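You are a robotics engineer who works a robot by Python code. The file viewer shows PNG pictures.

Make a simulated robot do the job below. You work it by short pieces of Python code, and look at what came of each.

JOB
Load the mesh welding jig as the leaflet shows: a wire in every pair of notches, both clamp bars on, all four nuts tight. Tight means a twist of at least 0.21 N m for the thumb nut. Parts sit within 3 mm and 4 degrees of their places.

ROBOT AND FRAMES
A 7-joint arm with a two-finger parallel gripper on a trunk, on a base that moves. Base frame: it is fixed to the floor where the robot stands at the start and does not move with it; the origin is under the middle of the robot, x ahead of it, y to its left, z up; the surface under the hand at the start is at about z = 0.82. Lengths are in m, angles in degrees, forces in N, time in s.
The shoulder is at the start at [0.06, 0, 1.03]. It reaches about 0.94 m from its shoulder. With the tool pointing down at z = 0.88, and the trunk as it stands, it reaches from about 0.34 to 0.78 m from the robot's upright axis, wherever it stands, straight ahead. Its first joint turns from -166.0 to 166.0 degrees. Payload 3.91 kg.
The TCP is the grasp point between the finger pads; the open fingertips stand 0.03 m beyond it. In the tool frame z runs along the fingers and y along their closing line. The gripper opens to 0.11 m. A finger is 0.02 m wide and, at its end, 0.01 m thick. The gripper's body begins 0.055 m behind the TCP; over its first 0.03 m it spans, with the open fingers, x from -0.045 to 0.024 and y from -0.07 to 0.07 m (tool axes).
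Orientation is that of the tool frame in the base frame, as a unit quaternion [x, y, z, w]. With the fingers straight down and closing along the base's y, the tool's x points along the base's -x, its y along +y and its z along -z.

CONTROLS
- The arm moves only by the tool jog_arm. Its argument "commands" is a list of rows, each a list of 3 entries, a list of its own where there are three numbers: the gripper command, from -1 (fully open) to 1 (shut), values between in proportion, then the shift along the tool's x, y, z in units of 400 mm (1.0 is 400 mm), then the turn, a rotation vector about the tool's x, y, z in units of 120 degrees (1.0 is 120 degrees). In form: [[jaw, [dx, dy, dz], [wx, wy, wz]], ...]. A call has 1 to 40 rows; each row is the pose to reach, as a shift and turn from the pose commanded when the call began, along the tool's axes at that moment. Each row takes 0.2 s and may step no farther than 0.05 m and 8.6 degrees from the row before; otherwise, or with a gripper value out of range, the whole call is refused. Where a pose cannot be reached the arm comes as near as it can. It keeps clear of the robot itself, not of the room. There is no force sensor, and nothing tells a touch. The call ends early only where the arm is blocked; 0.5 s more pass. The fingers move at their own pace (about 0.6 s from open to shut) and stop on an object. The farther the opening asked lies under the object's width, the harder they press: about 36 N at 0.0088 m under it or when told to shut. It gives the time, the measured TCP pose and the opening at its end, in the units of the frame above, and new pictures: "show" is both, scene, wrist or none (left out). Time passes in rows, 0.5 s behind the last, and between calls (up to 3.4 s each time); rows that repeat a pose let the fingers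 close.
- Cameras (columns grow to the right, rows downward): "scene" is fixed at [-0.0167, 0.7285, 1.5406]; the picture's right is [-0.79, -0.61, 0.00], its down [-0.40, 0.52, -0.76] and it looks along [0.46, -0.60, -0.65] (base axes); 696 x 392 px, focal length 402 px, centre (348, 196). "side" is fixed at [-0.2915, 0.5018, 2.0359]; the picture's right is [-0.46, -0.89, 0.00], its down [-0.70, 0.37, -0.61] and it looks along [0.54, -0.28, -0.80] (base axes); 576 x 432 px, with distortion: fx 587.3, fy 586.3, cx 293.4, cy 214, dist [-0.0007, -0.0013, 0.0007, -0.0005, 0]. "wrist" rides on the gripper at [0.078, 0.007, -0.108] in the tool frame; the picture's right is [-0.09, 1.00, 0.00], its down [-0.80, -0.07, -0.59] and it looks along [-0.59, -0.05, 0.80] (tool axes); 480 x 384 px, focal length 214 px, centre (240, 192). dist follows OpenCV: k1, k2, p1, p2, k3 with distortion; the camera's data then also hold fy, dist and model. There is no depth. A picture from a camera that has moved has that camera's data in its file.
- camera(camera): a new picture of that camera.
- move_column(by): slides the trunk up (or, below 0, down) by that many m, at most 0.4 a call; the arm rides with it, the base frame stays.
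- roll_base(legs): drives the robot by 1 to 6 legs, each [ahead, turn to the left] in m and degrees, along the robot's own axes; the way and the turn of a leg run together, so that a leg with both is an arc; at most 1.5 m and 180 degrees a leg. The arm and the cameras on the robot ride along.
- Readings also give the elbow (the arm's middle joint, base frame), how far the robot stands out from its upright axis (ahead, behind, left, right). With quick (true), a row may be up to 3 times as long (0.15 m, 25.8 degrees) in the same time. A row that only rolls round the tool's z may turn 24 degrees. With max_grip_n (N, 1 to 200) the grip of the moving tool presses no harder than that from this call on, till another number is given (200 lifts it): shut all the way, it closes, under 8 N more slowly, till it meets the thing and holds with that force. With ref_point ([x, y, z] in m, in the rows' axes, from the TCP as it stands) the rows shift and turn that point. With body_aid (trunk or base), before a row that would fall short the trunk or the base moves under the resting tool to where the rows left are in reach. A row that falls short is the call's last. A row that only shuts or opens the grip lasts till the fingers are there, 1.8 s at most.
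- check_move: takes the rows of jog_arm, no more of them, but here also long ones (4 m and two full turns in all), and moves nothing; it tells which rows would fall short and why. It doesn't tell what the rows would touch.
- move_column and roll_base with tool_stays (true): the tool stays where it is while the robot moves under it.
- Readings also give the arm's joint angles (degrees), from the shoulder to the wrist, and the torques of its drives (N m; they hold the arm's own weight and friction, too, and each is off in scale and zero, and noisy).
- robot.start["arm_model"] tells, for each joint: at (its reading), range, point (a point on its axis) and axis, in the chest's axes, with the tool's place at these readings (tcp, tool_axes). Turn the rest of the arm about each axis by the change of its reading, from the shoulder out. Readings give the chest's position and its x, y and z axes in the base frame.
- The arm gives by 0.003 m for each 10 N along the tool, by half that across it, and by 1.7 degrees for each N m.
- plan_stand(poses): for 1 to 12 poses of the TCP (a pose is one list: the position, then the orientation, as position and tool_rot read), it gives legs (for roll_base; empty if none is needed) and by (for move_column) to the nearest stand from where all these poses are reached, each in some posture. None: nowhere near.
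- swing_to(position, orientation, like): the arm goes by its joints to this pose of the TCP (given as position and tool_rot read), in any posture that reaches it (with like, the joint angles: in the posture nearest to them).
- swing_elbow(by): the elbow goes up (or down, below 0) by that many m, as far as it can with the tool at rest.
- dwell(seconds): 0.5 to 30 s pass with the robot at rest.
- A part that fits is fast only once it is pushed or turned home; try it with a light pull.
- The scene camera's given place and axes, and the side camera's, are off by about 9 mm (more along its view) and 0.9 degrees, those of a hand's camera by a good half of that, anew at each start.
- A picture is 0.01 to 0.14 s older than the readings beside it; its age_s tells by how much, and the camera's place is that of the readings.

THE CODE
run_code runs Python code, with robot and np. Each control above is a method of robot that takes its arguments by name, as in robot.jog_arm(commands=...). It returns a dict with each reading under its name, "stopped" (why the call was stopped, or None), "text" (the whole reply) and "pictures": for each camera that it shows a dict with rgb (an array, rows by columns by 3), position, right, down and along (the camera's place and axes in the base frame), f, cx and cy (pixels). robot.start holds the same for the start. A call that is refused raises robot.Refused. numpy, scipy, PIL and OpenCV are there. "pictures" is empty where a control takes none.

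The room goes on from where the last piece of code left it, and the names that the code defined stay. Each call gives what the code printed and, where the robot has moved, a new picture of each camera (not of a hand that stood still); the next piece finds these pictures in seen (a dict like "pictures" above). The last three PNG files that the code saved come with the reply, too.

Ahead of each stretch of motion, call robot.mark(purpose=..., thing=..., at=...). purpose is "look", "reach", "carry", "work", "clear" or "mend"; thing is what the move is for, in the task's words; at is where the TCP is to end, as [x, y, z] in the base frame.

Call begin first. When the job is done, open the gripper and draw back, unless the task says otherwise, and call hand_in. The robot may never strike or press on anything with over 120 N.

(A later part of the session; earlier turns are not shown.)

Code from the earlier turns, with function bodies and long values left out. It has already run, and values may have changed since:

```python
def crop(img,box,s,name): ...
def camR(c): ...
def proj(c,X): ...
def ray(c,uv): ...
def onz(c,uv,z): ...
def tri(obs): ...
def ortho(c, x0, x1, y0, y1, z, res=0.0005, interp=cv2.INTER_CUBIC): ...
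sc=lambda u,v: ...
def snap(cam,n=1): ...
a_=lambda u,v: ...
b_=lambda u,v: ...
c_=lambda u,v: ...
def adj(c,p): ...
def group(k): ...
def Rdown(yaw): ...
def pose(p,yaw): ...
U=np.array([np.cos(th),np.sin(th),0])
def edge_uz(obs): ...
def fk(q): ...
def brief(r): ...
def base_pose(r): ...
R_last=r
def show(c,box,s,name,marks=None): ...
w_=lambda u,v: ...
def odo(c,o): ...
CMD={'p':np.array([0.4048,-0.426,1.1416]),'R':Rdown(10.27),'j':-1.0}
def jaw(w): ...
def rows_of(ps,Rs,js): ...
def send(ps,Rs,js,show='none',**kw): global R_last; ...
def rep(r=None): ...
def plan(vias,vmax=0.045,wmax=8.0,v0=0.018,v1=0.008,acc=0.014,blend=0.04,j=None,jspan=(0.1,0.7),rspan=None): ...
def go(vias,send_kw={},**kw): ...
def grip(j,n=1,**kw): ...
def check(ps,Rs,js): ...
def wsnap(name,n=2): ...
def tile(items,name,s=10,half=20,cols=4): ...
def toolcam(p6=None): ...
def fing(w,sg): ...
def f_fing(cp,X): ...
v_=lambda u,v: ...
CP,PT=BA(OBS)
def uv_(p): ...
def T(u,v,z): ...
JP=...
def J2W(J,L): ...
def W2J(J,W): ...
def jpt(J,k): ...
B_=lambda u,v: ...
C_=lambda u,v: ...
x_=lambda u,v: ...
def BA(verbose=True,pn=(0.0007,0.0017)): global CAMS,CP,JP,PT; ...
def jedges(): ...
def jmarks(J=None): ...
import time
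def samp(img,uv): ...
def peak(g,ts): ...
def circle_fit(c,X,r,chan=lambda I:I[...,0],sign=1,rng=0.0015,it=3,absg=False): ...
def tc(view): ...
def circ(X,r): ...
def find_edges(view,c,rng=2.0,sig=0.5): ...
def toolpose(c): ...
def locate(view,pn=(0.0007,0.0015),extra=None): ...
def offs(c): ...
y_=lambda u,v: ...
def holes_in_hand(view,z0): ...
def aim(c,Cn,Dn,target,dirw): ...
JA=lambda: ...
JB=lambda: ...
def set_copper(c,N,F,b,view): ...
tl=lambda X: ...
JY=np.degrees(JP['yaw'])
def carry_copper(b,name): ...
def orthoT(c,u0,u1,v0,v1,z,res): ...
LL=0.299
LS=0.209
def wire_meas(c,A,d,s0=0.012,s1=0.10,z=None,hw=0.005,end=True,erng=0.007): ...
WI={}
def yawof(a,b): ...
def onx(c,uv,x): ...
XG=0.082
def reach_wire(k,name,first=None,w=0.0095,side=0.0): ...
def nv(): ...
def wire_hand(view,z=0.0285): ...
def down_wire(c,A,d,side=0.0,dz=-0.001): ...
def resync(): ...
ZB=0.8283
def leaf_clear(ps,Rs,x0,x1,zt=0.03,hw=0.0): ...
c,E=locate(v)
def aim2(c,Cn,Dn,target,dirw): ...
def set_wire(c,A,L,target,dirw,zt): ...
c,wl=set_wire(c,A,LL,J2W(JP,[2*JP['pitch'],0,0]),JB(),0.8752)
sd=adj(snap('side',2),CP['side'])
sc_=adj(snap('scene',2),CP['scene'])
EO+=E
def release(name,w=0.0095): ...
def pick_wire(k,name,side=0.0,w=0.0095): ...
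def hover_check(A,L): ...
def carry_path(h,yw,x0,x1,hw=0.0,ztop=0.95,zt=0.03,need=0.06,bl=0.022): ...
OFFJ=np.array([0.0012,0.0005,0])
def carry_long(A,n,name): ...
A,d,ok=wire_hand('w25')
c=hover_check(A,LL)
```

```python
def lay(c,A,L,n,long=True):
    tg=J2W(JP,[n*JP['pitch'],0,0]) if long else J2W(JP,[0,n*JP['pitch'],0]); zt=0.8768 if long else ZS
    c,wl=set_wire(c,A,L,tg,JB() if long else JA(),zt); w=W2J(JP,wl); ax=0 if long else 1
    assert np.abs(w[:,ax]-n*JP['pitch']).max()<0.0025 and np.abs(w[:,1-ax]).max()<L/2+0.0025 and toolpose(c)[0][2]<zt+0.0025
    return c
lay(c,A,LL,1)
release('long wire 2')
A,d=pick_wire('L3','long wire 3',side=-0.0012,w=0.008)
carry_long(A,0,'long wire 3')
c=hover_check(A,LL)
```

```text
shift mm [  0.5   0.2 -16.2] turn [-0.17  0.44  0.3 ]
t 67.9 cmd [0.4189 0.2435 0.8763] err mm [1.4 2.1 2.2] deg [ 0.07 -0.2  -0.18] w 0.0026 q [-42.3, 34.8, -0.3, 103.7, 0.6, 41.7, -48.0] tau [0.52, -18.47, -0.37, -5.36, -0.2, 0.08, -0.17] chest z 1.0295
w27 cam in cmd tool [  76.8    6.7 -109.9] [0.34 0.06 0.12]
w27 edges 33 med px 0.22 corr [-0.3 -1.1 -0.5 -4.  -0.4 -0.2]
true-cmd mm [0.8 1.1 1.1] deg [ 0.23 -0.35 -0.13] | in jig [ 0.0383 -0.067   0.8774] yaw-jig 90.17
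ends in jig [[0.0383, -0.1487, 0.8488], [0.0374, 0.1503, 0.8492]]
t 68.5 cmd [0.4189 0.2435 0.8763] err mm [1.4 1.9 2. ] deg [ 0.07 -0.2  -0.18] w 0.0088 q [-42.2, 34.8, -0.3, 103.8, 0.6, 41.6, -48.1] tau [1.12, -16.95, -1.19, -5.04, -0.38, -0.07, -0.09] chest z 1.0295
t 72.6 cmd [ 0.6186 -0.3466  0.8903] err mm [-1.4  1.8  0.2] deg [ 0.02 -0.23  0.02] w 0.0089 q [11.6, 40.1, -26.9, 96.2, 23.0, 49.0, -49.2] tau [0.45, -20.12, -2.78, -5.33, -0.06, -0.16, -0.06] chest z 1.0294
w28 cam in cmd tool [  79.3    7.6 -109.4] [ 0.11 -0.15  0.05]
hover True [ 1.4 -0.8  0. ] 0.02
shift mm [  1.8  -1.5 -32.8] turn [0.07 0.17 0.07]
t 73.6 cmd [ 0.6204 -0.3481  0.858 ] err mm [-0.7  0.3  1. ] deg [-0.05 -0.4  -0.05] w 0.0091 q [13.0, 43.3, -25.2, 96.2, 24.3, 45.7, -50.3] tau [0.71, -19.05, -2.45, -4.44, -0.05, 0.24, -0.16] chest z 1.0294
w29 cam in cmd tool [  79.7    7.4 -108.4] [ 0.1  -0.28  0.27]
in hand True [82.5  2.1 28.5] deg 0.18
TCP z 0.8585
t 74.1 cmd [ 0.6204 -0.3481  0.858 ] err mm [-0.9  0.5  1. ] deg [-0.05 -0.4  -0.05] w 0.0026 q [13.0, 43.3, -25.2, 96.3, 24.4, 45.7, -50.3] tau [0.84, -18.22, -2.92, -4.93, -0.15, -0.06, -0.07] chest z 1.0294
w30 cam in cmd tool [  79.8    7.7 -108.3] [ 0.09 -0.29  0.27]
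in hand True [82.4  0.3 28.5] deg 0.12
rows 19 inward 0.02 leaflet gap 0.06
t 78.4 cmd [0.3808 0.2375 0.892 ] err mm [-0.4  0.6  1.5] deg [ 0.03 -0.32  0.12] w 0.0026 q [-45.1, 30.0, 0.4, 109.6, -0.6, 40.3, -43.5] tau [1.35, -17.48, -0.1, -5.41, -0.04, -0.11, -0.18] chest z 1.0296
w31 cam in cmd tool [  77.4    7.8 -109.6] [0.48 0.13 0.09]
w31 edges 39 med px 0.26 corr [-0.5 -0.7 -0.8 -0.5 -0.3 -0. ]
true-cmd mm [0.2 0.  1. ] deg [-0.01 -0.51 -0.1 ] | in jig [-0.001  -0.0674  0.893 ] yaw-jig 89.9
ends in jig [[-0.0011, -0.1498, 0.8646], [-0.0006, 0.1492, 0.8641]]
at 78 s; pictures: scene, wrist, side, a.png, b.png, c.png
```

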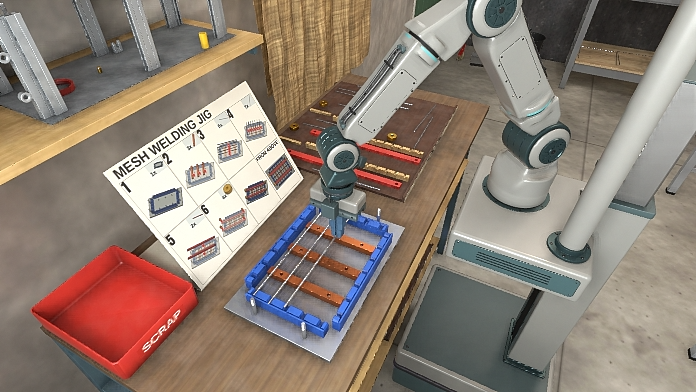

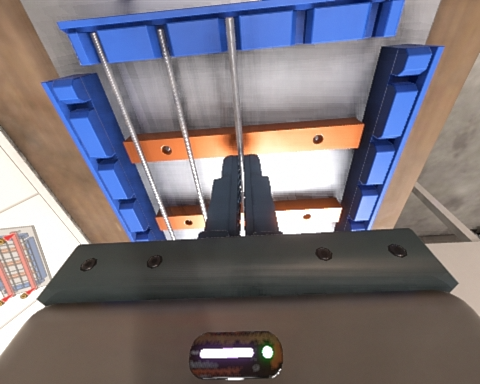

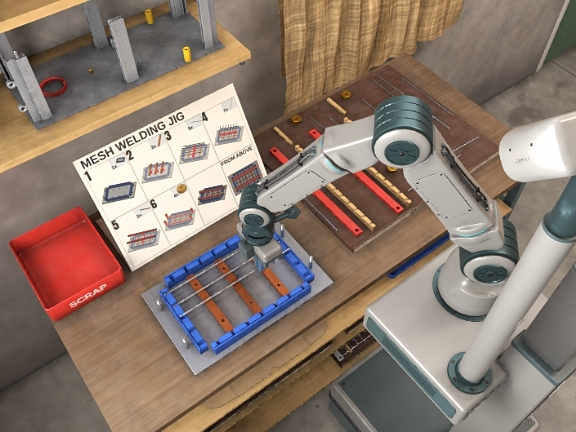

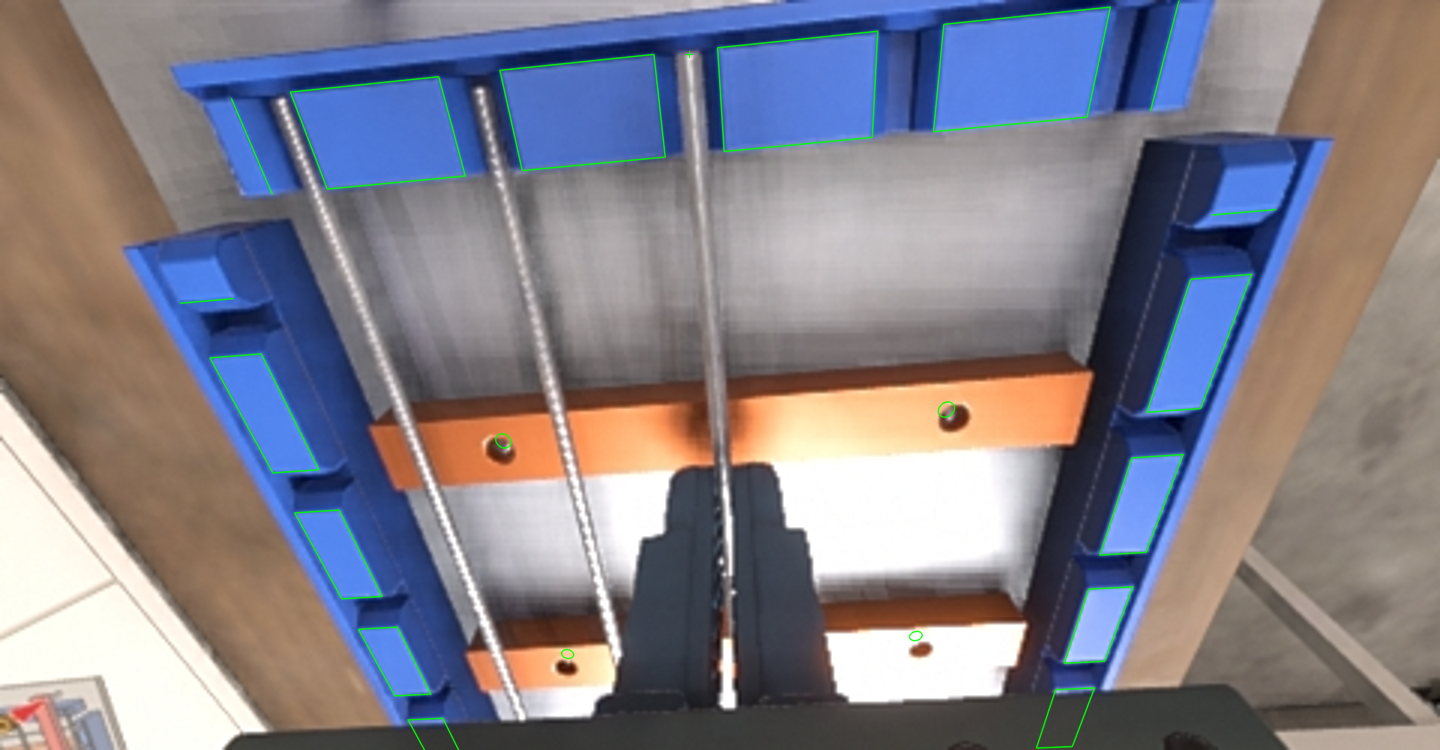

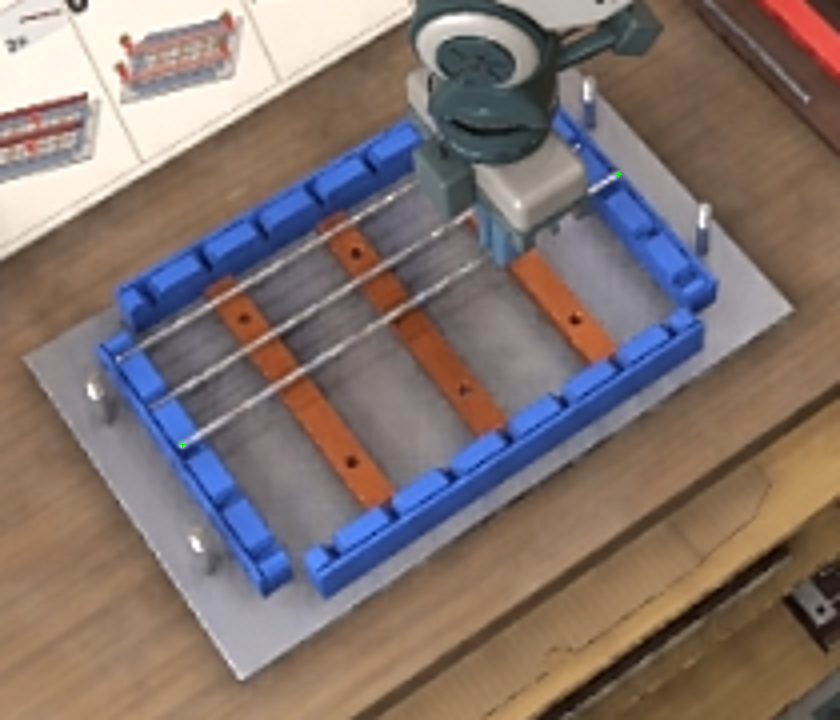

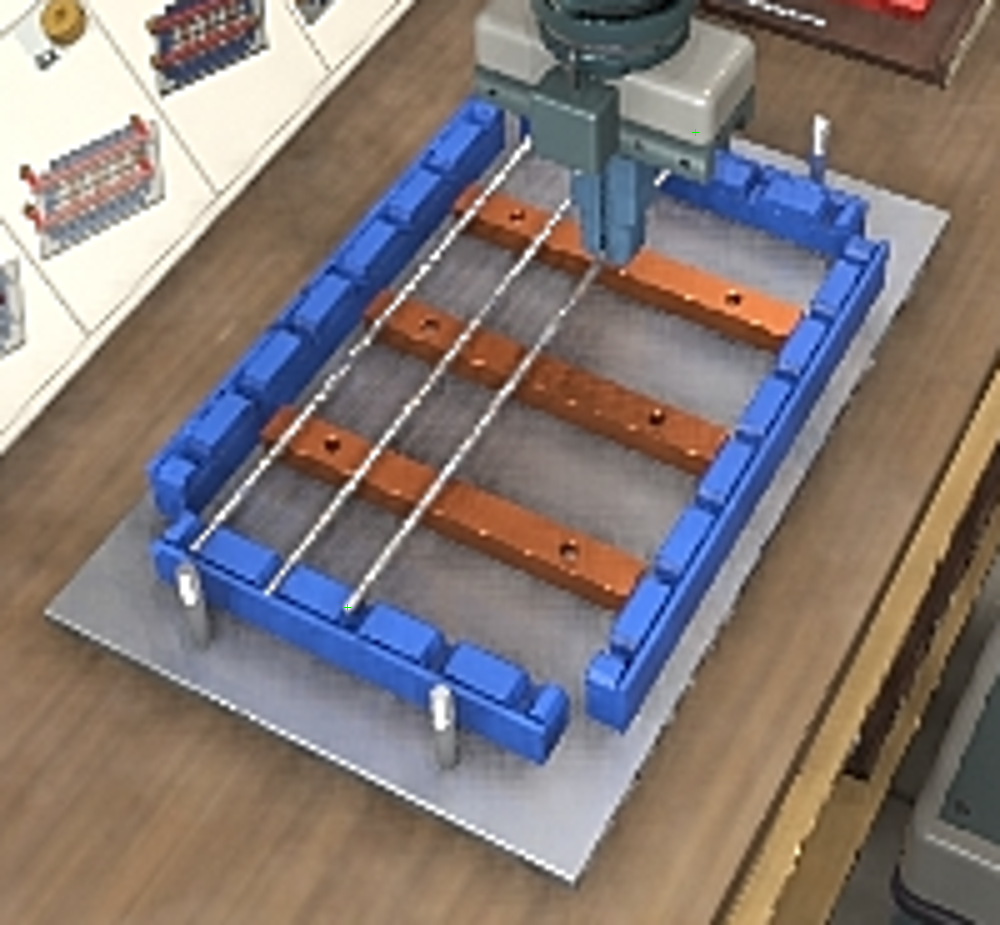

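```python
def lay(c,A,L,n,long=True):
    tg=J2W(JP,[n*JP['pitch'],0,0]) if long else J2W(JP,[0,n*JP['pitch'],0]); zt=0.8773 if long else ZS
    c,wl=set_wire(c,A,L,tg,JB() if long else JA(),zt); w=W2J(JP,wl); ax=0 if long else 1
    assert np.abs(w[:,ax]-n*JP['pitch']).max()<0.0025 and np.abs(w[:,1-ax]).max()<L/2+0.0025 and toolpose(c)[0][2]<zt+0.0025
    return c
lay(c,A,LL,0)
release('long wire 3')
A,d=pick_wire('L4','long wire 4')
carry_long(A,-1,'long wire 4')
c=hover_check(A,LL)
```

```text
shift mm [  1.1   0.5 -15.7] turn [0.01 0.51 0.1 ]
t 79.4 cmd [0.3819 0.238  0.8768] err mm [1.5 1.3 0.5] deg [ 0.02  0.06 -0.14] w 0.0026 q [-44.1, 31.9, 1.1, 109.5, 0.0, 38.8, -44.5] tau [1.17, -17.59, -1.05, -5.63, -0.41, -0.22, -0.08] chest z 1.0296
w32 cam in cmd tool [  78.4    5.8 -109.2] [ 0.13 -0.09  0.04]
w32 edges 35 med px 0.24 corr [ 0.5 -0.6 -0.2 -0.1 -2.7  1. ]
true-cmd mm [0.8 0.  0.4] deg [ 0.13 -0.2  -0.17] | in jig [ 0.0008 -0.0672  0.8772] yaw-jig 89.92
ends in jig [[0.0003, -0.1495, 0.8484], [0.0007, 0.1495, 0.8494]]
t 79.9 cmd [0.3819 0.238  0.8768] err mm [1.8 1.3 0.5] deg [ 0.02  0.06 -0.14] w 0.0088 q [-44.1, 31.9, 1.0, 109.4, 0.0, 38.8, -44.4] tau [0.43, -17.45, -0.26, -5.13, -0.13, -0.02, -0.08] chest z 1.0296
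t 84.3 cmd [ 0.6524 -0.4047  0.8903] err mm [ 0.5  0.5 -0.6] deg [ 0.12 -0.1  -0.23] w 0.0088 q [18.7, 47.3, -25.7, 82.2, 22.8, 55.7, -50.0] tau [0.93, -22.45, -3.08, -5.89, -0.05, -0.16, -0.18] chest z 1.0295
w33 cam in cmd tool [  77.7    6.9 -106.7] [0.04 0.04 0.28]
hover True [ 0.  -0.4  0. ] -0.45
shift mm [ -0.8  -1.  -29.8] turn [ 0.05 -0.04 -0.16]
t 85.2 cmd [ 0.6517 -0.4057  0.858 ] err mm [ 0.3 -0.1  1.2] deg [-0.04 -0.08 -0.07] w 0.0088 q [19.5, 49.5, -24.5, 83.2, 23.6, 52.2, -50.9] tau [0.77, -20.6, -2.79, -4.74, -0.05, -0.19, -0.07] chest z 1.0295
w34 cam in cmd tool [  78.9    7.8 -109.5] [ 0.15 -0.06 -0.01]
in hand True [80.6  0.4 28.5] deg -0.21
TCP z 0.859
t 85.8 cmd [ 0.6517 -0.4057  0.858 ] err mm [0.4 0.3 1.2] deg [-0.03 -0.19 -0.07] w 0.0027 q [19.5, 49.5, -24.5, 83.2, 23.7, 52.2, -50.9] tau [1.29, -20.0, -3.16, -4.7, -0.26, -0.39, -0.1] chest z 1.0295
w35 cam in cmd tool [  78.9    8.2 -109.5] [ 0.14 -0.11  0.03]
in hand True [80.6  0.6 28.5] deg -0.12
rows 20 inward 0 leaflet gap 0.065
t 90.3 cmd [0.3436 0.2293 0.892 ] err mm [-0.3  1.9  1.1] deg [ 0.09 -0.07 -0.04] w 0.0027 q [-45.4, 27.4, 3.9, 114.9, -2.9, 37.7, -38.2] tau [1.11, -16.8, -0.09, -5.0, -0.06, -0.08, -0.09] chest z 1.0303
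w36 cam in cmd tool [  78.1    8.1 -108.4] [ 0.17 -0.1   0.03]
w36 edges 36 med px 0.18 corr [-1.9 -0.2  0.1  0.1 -0.7  0.7]
true-cmd mm [ 0.8  0.6 -0.4] deg [ 0.12 -0.16 -0.09] | in jig [-0.0384 -0.0687  0.8916] yaw-jig 89.91
ends in jig [[-0.0386, -0.1493, 0.8629], [-0.0382, 0.1497, 0.8634]]
at 90 s; pictures: scene, wrist, side, a.png, b.png, c.png
```

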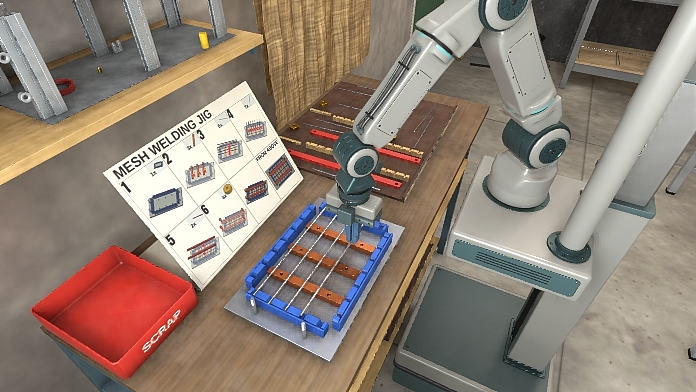

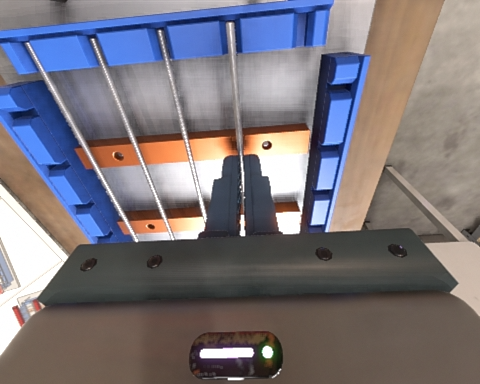

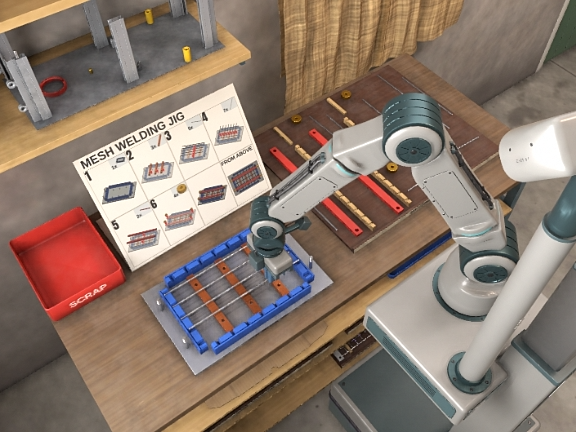

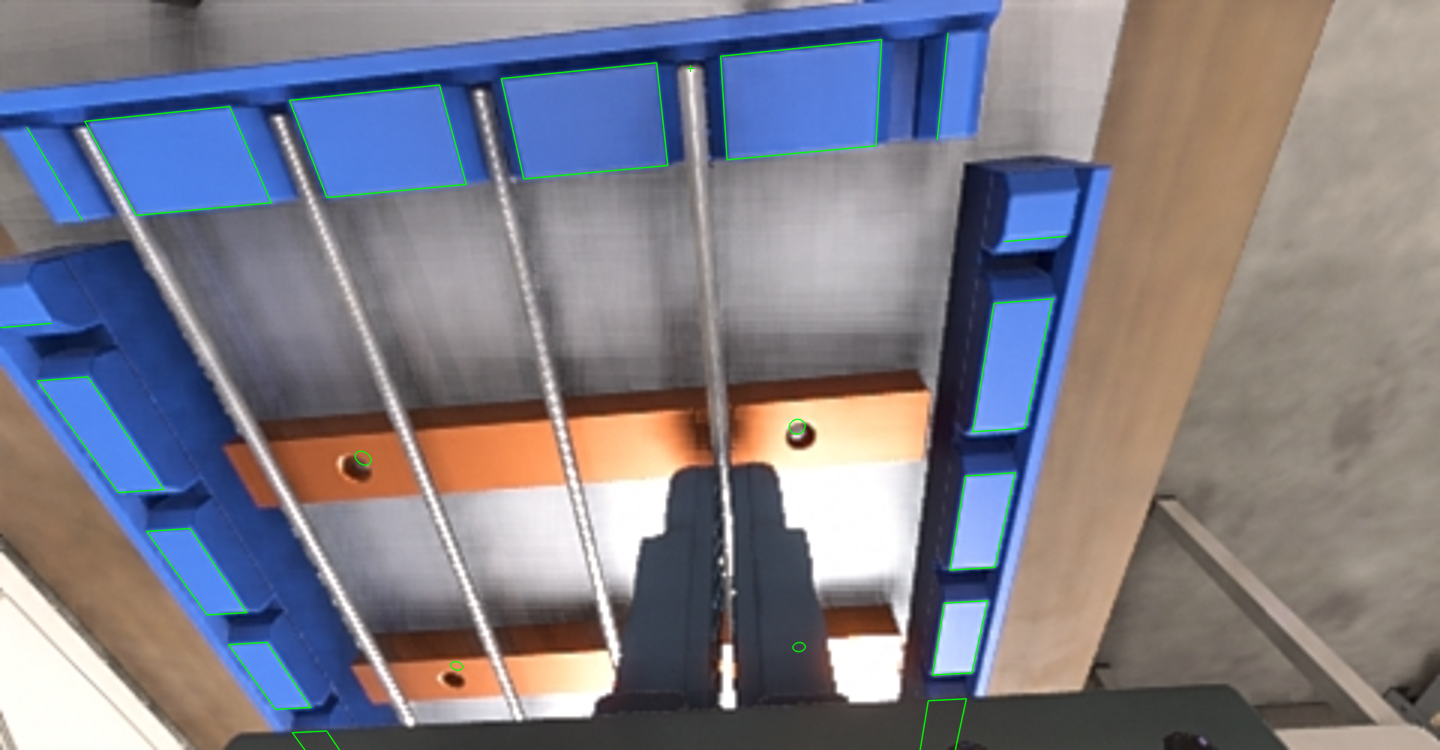

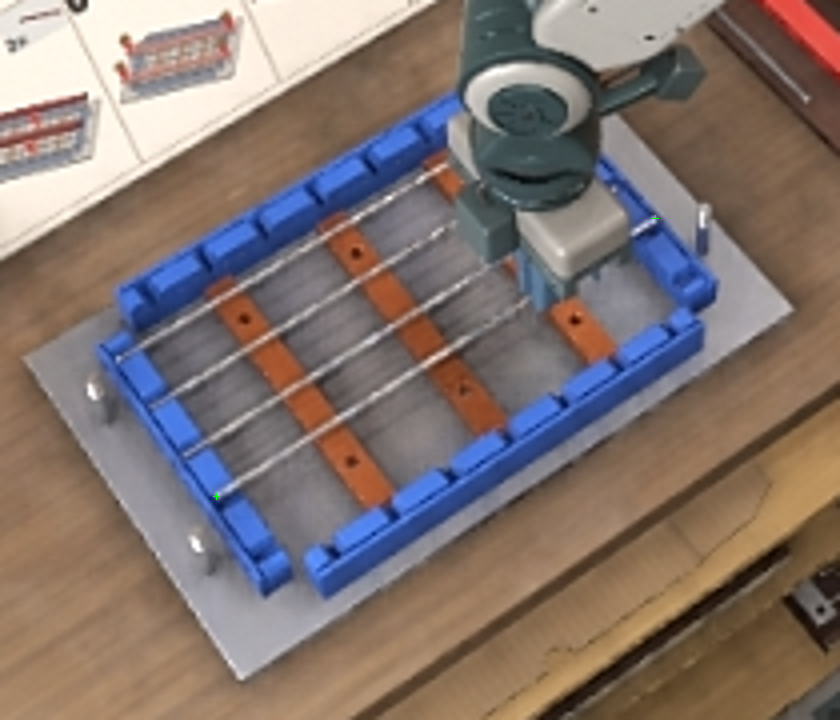

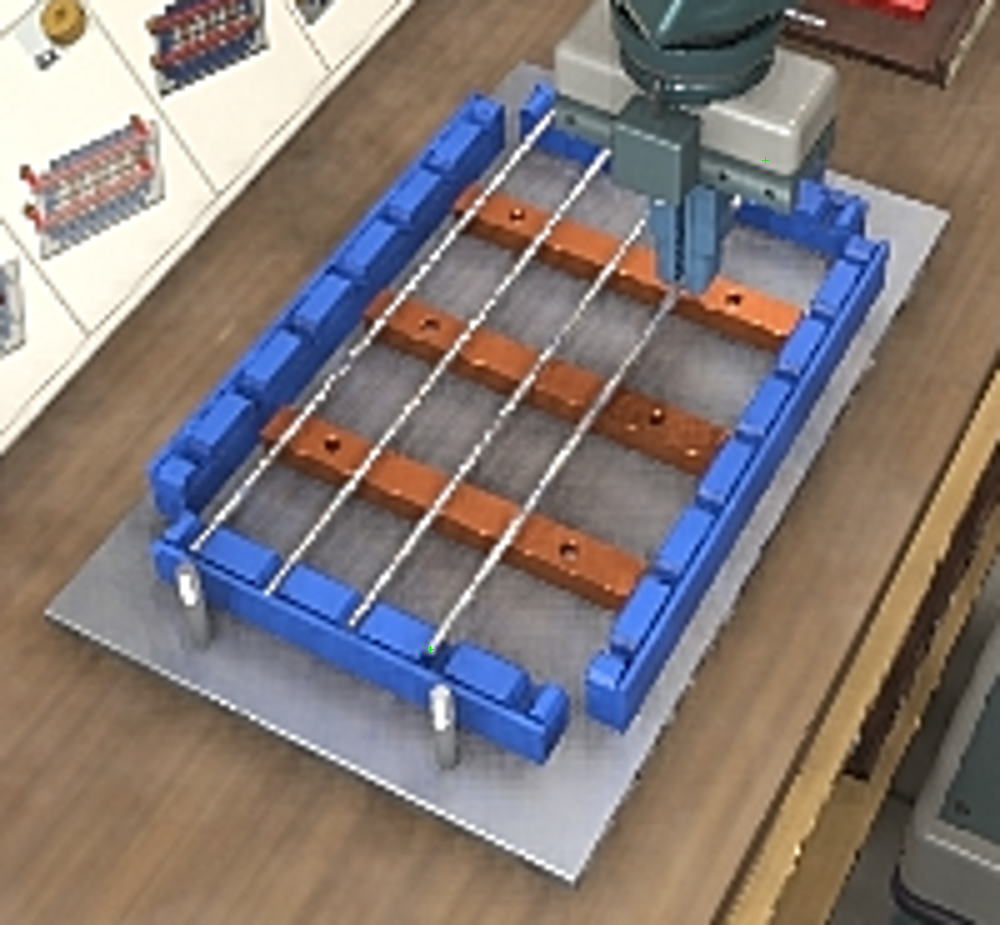

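```python
lay(c,A,LL,-1)
release('long wire 4')
A,d=pick_wire('L5','long wire 5')
carry_long(A,-2,'long wire 5')
c=hover_check(A,LL)
```

```text
shift mm [  0.6  -0.1 -14.3] turn [-0.12  0.16  0.09]
t 91.1 cmd [0.3442 0.2293 0.8775] err mm [0.9 1.1 0.5] deg [ 0.28 -0.15 -0.13] w 0.0027 q [-45.3, 29.0, 3.9, 115.2, -3.1, 35.8, -38.2] tau [0.62, -15.24, -0.42, -4.85, -0.24, -0.04, -0.04] chest z 1.0304
w37 cam in cmd tool [  78.     6.9 -107.6] [ 0.37 -0.08  0.15]
w37 edges 32 med px 0.28 corr [-0.3 -0.  -1.  -1.5 -2.7  0.2]
true-cmd mm [ 1.1  0.6 -0.1] deg [ 0.24 -0.46 -0.25] | in jig [-0.0376 -0.0689  0.8774] yaw-jig 89.84
ends in jig [[-0.0378, -0.1495, 0.8488], [-0.037, 0.1495, 0.8491]]
t 91.7 cmd [0.3442 0.2293 0.8775] err mm [1.  1.4 0.1] deg [ 0.28 -0.15 -0.13] w 0.0088 q [-45.3, 29.1, 3.9, 115.2, -3.1, 35.7, -38.2] tau [1.17, -15.8, 0.14, -4.31, -0.05, 0.08, -0.13] chest z 1.0303
t 96.4 cmd [ 0.6588 -0.4365  0.8903] err mm [-1.5 -0.1  2.7] deg [-0.2  -0.25  0.04] w 0.0088 q [22.5, 49.2, -24.8, 77.5, 22.0, 57.7, -53.0] tau [0.49, -22.9, -3.12, -5.93, -0.17, -0.14, -0.1] chest z 1.0303
w38 cam in cmd tool [  79.1    8.  -109.4] [ 0.31 -0.16 -0.02]
hover True [1.3 0.4 0. ] -0.21
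shift mm [  1.6  -0.7 -32.9] turn [ 0.27  0.22 -0.23]
t 97.4 cmd [ 0.6603 -0.4372  0.858 ] err mm [0.8 0.3 0.1] deg [-0.16 -0.21 -0.19] w 0.0087 q [22.7, 52.6, -24.9, 76.9, 24.1, 55.8, -53.7] tau [1.45, -22.43, -3.2, -5.3, -0.18, -0.18, -0.14] chest z 1.0297
w39 cam in cmd tool [  78.9    6.  -110.2] [ 0.12 -0.11  0.22]
in hand True [82.9  0.1 28.5] deg 0.28
TCP z 0.8589
t 97.9 cmd [ 0.6603 -0.4372  0.858 ] err mm [0.8 0.  0.1] deg [-0.16 -0.21 -0.19] w 0.0022 q [22.7, 52.6, -24.9, 77.0, 24.0, 55.8, -53.7] tau [0.57, -21.86, -2.83, -4.82, -0.07, -0.16, -0.08] chest z 1.0297
w40 cam in cmd tool [  78.9    5.9 -110.2] [ 0.19 -0.11  0.23]
in hand True [82.8  0.4 28.5] deg 0.05
rows 21 inward 0 leaflet gap 0.094
t 102.6 cmd [0.3057 0.2252 0.892 ] err mm [-0.  -0.5 -1.1] deg [-0.06 -0.25 -0.04] w 0.0022 q [-47.3, 25.0, 6.5, 119.6, -5.3, 35.6, -31.9] tau [1.24, -15.74, 0.09, -4.87, 0.0, -0.14, -0.13] chest z 1.03
w41 cam in cmd tool [  78.5    8.6 -106.9] [0.4  0.14 0.06]
w41 edges 30 med px 0.21 corr [-0.6  0.1 -0.8  0.2 -2.7  0.3]
true-cmd mm [-0.2 -0.6 -1.4] deg [-0.07 -0.53 -0.16] | in jig [-0.0776 -0.0675  0.8906] yaw-jig 89.84
ends in jig [[-0.0778, -0.1505, 0.8624], [-0.0769, 0.1485, 0.8615]]
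at 103 s; pictures: scene, wrist, side, a.png, b.png, c.png
```

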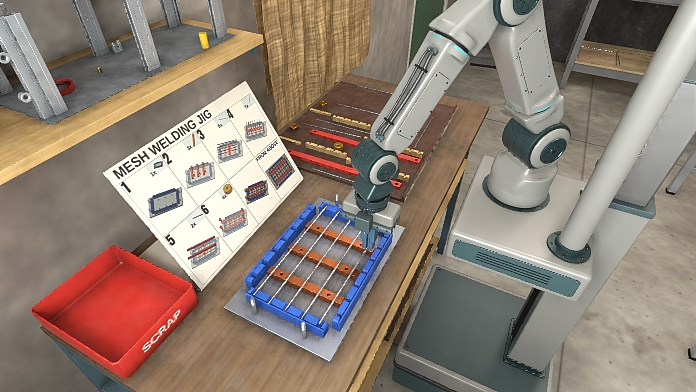

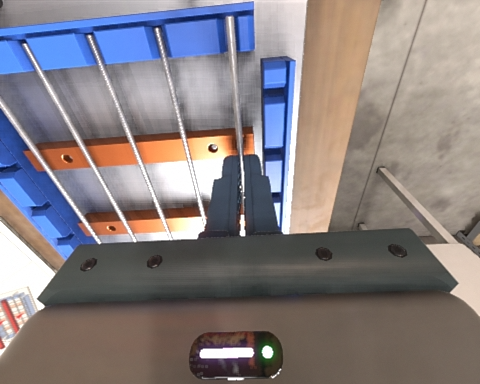

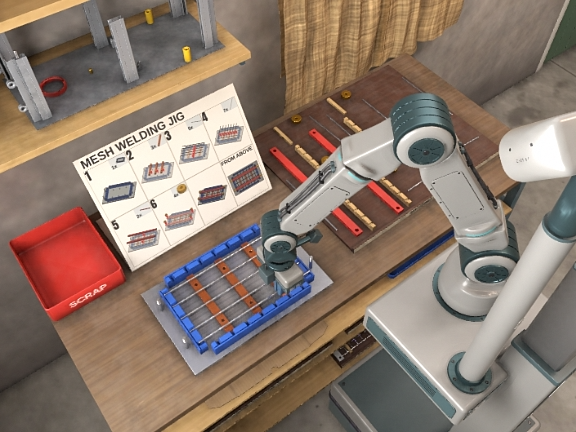

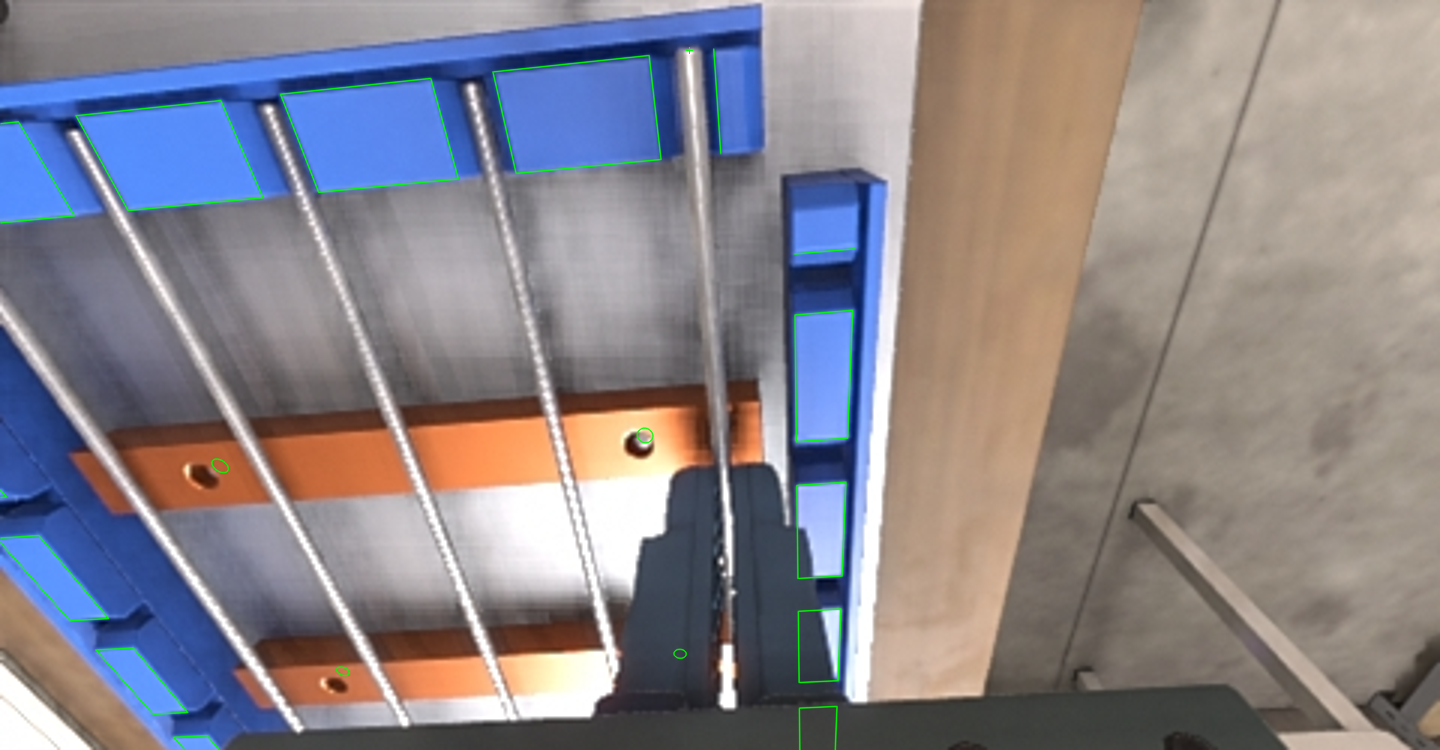

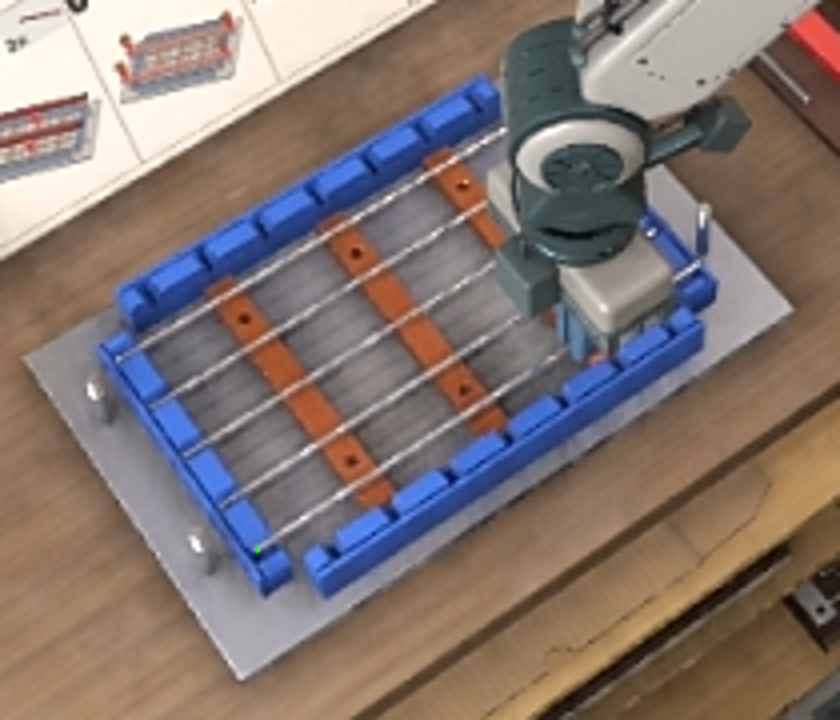

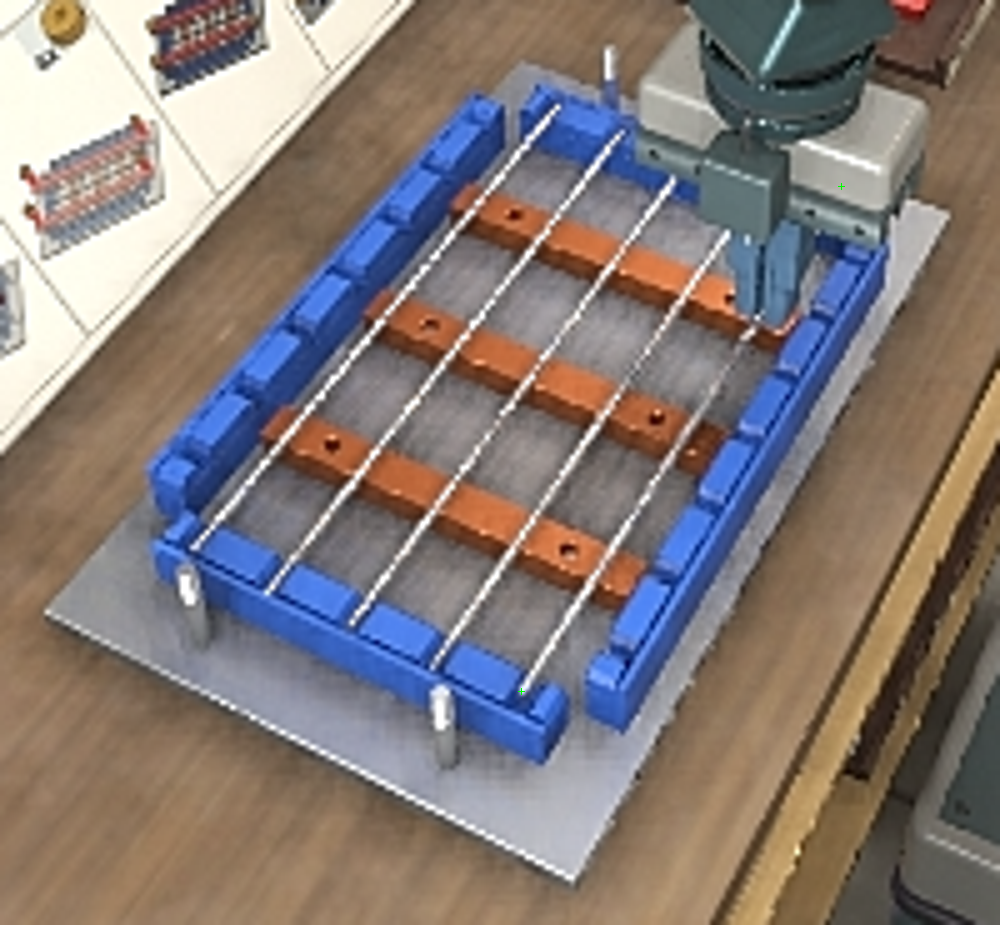

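```python
c=lay(c,A,LL,-2)
EOall=list(EO)
keep={'scene','side','w6','w7','w8','w11','w15','w21','w26','w31','w36','w41'}
EO=[e for e in EOall if e[0] in keep]
t0=time.time(); BA(); print(time.time()-t0); JY=np.degrees(JP['yaw'])
def onjplane(c,uv,ax,val):
    d=ray(c,np.array(uv,float)); n=JA() if ax==0 else JB(); o=J2W(JP,[0,0,0]); t=(val-(c['position']-o)@n)/(d@n); return W2J(JP,c['position']+t*d)
c=CAMS['w31']; print([onjplane(c,np.array(q)/3,0,-JP['ai']) for q in ((1187,152),(1146,320),(1112,470),(1143,142))])
c=CAMS['w15']; print([onjplane(c,np.array(q)/10+[55,5],1,-JP['bi']) for q in ((572,145),(660,400),(900,1130),(700,148))])
show(CAMS['w31'],(330,30,460,240),6,'a.png'); show(CAMS['w36'],(0,70,140,250),7,'b.png')
```

```text
shift mm [  1.6   1.2 -13.3] turn [0.07 0.53 0.16]
t 103.3 cmd [0.3073 0.2263 0.878 ] err mm [-0.5 -0.2 -1.1] deg [-0.11 -0.05 -0.04] w 0.0022 q [-46.6, 27.1, 6.9, 119.1, -4.8, 34.4, -32.7] tau [0.99, -16.33, -0.29, -5.38, -0.26, -0.09, 0.0] chest z 1.0301
w42 cam in cmd tool [  76.9    7.  -108. ] [0.16 0.18 0.16]
w42 edges 25 med px 0.18 corr [ 0.5 -0.9 -0.7  0.1 -5.9 -0.1]
true-cmd mm [ 0.3  0.3 -1. ] deg [-0.14 -0.47 -0.36] | in jig [-0.0753 -0.0659  0.877 ] yaw-jig 89.8
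ends in jig [[-0.0758, -0.1487, 0.8485], [-0.0748, 0.1503, 0.8482]]
rms 0.5889282982739457
scene [-9.9  8.3  5.  -8.6 16.1 -1.9]
side [ 0.   2.8 -4.5 -9.9 -2.2 -8.6]
wrist [ -1.6  -2.    6.6  -0.5   2.3 -10.5]
odo [ 1.9 -0.3 -0.5]
w0 [-0.   0.3 -0.2 -0.2 -0.4  0.1]
w1 [ 0.5  0.2  0.5 -0.7  0.6 -1.5]
w11 [ 0.3 -0.6 -0.5  1.8  1.2  1.1]
w13 [ 1.1 -0.3  0.2 -0.1  1.5 -0.2]
w15 [-0.1 -0.1 -0.7  1.3  0.5  1.1]
w2 [ 0.1 -0.3  0.   0.3  0.1 -0.1]
w21 [ 0.2 -0.2  0.5 -1.1 -0.2 -0.7]
w26 [-0.5 -0.2 -0.3 -0.3 -1.6  1. ]
w3 [-0.5 -0.7 -0.6  0.6 -0.5 -0.1]
w31 [-0.1 -0.3 -0.6 -0.1 -0.1 -0.3]
w36 [-1.4  0.   0.4  0.6 -1.5  0.2]
w41 [-0.3  0.3 -0.6  0.2 -1.8 -0.2]
w6 [-0.3 -0.3  0.  -1.1 -0.1 -0.3]
w7 [ 0.7  0.5 -0.1 -0.   1.7  0.4]
w8 [ 0.  -1.3  0.   1.6  0.7 -0.4]
w9 [-0.3  0.3 -0.2  0.  -0.5 -0.1]
{'board': 0.8318, 'cop': 0.8418, 'lfb': 0.8228, 'lft': 1.0824, 'nut': 0.8432, 'red': 0.8365, 'shelf': 1.1962, 'table': 0.8171, 'wire': 0.8296}
sd wrist [0.2 0.2 0.3 0.9 0.9 1. ]
x=370.2(0.3) y=304.3(0.3) yaw=169.7(1.1) pa=57.1(0.2) pb=76.5(0.3) zp=839.3(0.6) sa=57.0(0.2) sb=170.8(0.4) zs=877.7(0.6) pitch=38.0(0.1) g=5.5(0.0) bi=135.9(0.2) bo=150.7(0.3) z1=853.5(0.5) ai=93.7(0.2) ao=105.7(0.2) z2=860.1(0.5) ca=121.1(0.4) cb=189.6(0.4) zc=829.6(0.7) yaw 9.723896664479637
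15.098206281661987
[array([-0.0937, -0.1285,  0.8471]), array([-0.0937, -0.0984,  0.8502]), array([-0.0937, -0.0647,  0.8546]), array([-0.0937, -0.1294,  0.8303])]
[array([-0.0889, -0.1359,  0.8462]), array([-0.078 , -0.1359,  0.8461]), array([-0.0386, -0.1359,  0.847 ]), array([-0.0895, -0.1359,  0.8307])]
at 103 s; pictures: scene, wrist, side, a.png, b.png
```

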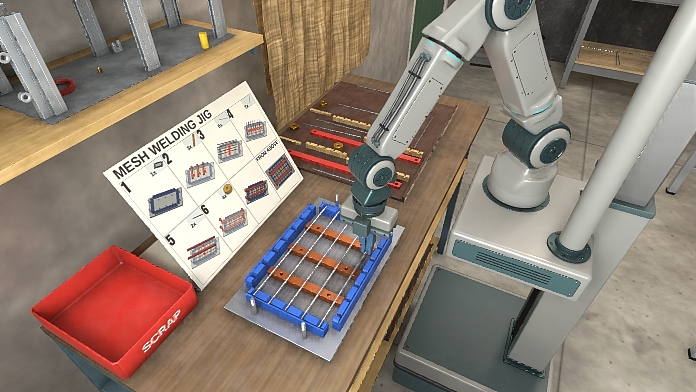

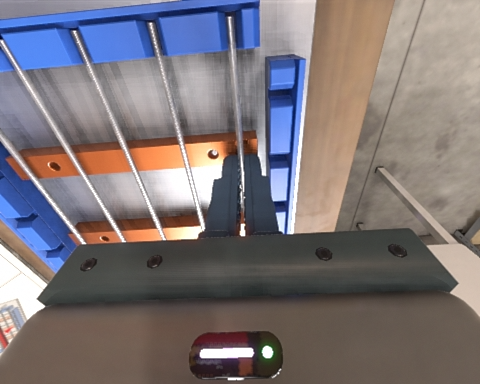

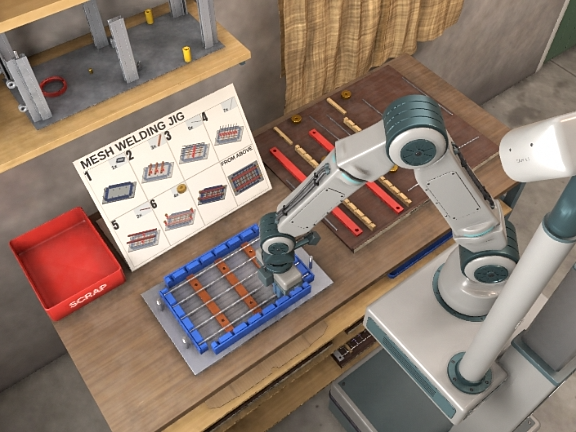

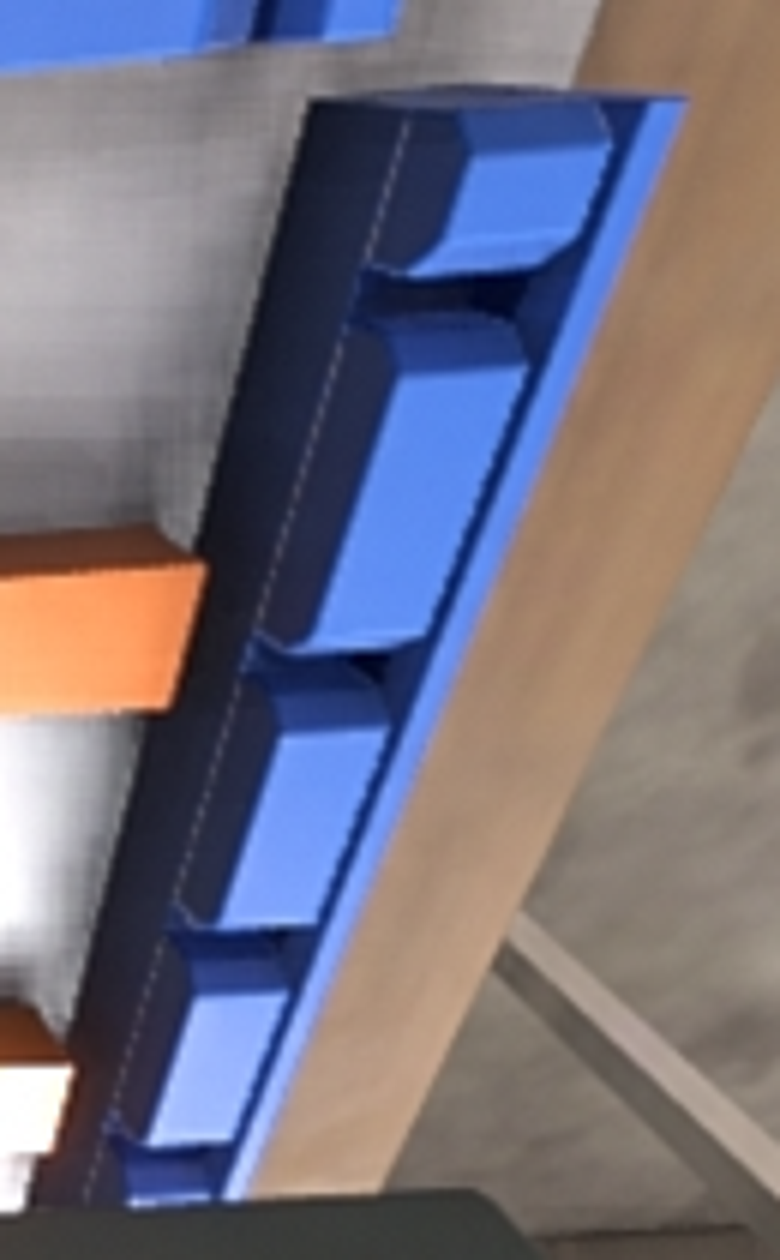

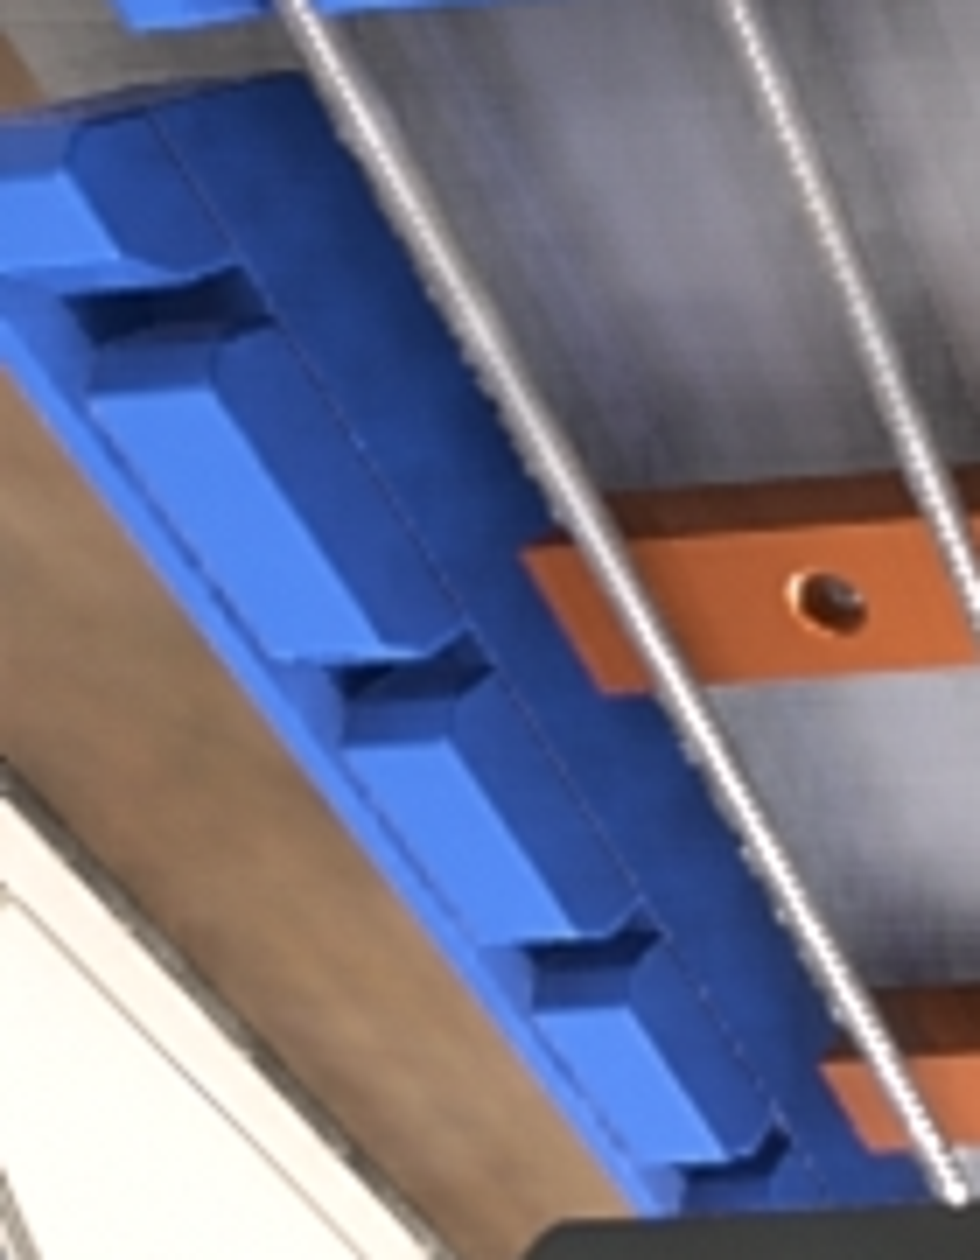

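```python
ZS=0.8805
def carry_short(A,n,name):
    xe=A[0]; tgt=J2W(JP,[-LS/2+xe,n*JP['pitch'],ZS]); robot.mark(purpose='carry',thing=name,at=tgt.tolist())
    rep(send(*carry_path(np.r_[tgt[:2],0.898]-OFFJ*0.5,JY,xe,xe-LS)))
release('long wire 5',w=0.009)
A,d=pick_wire('S1','short wire 1')
carry_short(A,3,'short wire 1')
c=hover_check(A,LS)
```

```text
t 104.3 cmd [0.3073 0.2263 0.878 ] err mm [0.7 1.4 0.7] deg [-0.11 -0.05 -0.04] w 0.0088 q [-46.5, 27.1, 6.9, 119.1, -4.8, 34.4, -32.8] tau [1.1, -15.84, 0.27, -4.56, -0.08, -0.06, -0.15] chest z 1.03
t 107.9 cmd [0.4913 0.03   0.8903] err mm [ 1.  -0.4 -0.3] deg [ 0.23  0.02 -0.25] w 0.0088 q [-28.8, 25.3, -15.5, 120.1, 11.5, 35.8, 4.5] tau [0.81, -15.47, -1.01, -4.58, -0.1, -0.12, -0.1] chest z 1.0298
w43 cam in cmd tool [  76.8    6.4 -108.4] [-0.09  0.01  0.22]
hover True [0.7 0.3 0. ] -0.22
shift mm [ -1.1   0.  -31.6] turn [-0.09 -0.03 -0.  ]
t 108.9 cmd [0.4902 0.03   0.858 ] err mm [0.1 0.1 1.3] deg [ 0.31  0.17 -0.14] w 0.0088 q [-27.5, 29.0, -13.8, 121.2, 13.2, 31.1, 3.1] tau [1.2, -14.94, -1.24, -5.01, -0.12, -0.27, -0.08] chest z 1.0299
w44 cam in cmd tool [  76.8    5.1 -110. ] [-0.18  0.07  0.05]
in hand True [80.4 -0.3 28.5] deg -0.17
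TCP z 0.8592
t 109.4 cmd [0.4902 0.03   0.858 ] err mm [ 1.1 -0.1  0.7] deg [-0.13 -0.11 -0.14] w 0.0025 q [-27.8, 29.0, -14.0, 121.2, 12.9, 31.0, 3.5] tau [1.09, -16.2, -0.8, -4.13, 0.02, -0.11, -0.18] chest z 1.0298
w45 cam in cmd tool [  76.9    6.8 -109.3] [ 0.06 -0.09  0.05]
in hand True [81.   0.4 28.5] deg 0.12
rows 14 inward 0.08 leaflet gap 0.048
t 112.8 cmd [0.3272 0.4125 0.898 ] err mm [ 0.7  0.9 -1. ] deg [ 0.02 -0.23 -0.32] w 0.0025 q [-64.0, 46.2, -8.5, 78.1, 7.3, 56.0, 54.8] tau [0.91, -23.33, -1.17, -6.26, -0.06, -0.04, -0.11] chest z 1.0303
w46 cam in cmd tool [  76.3    7.6 -109.3] [-0.02 -0.05  0.2 ]
w46 edges 29 med px 0.2 corr [-0.  -2.   0.3 -0.8  0.2 -0.1]
true-cmd mm [ 1.   1.  -0.8] deg [ 0.04 -0.09 -0.19] | in jig [-0.023   0.1148  0.8972] yaw-jig -0.19
ends in jig [[-0.1039, 0.1153, 0.8685], [0.1051, 0.1146, 0.8689]]
at 113 s; pictures: scene, wrist, side, a.png, b.png, c.png
```

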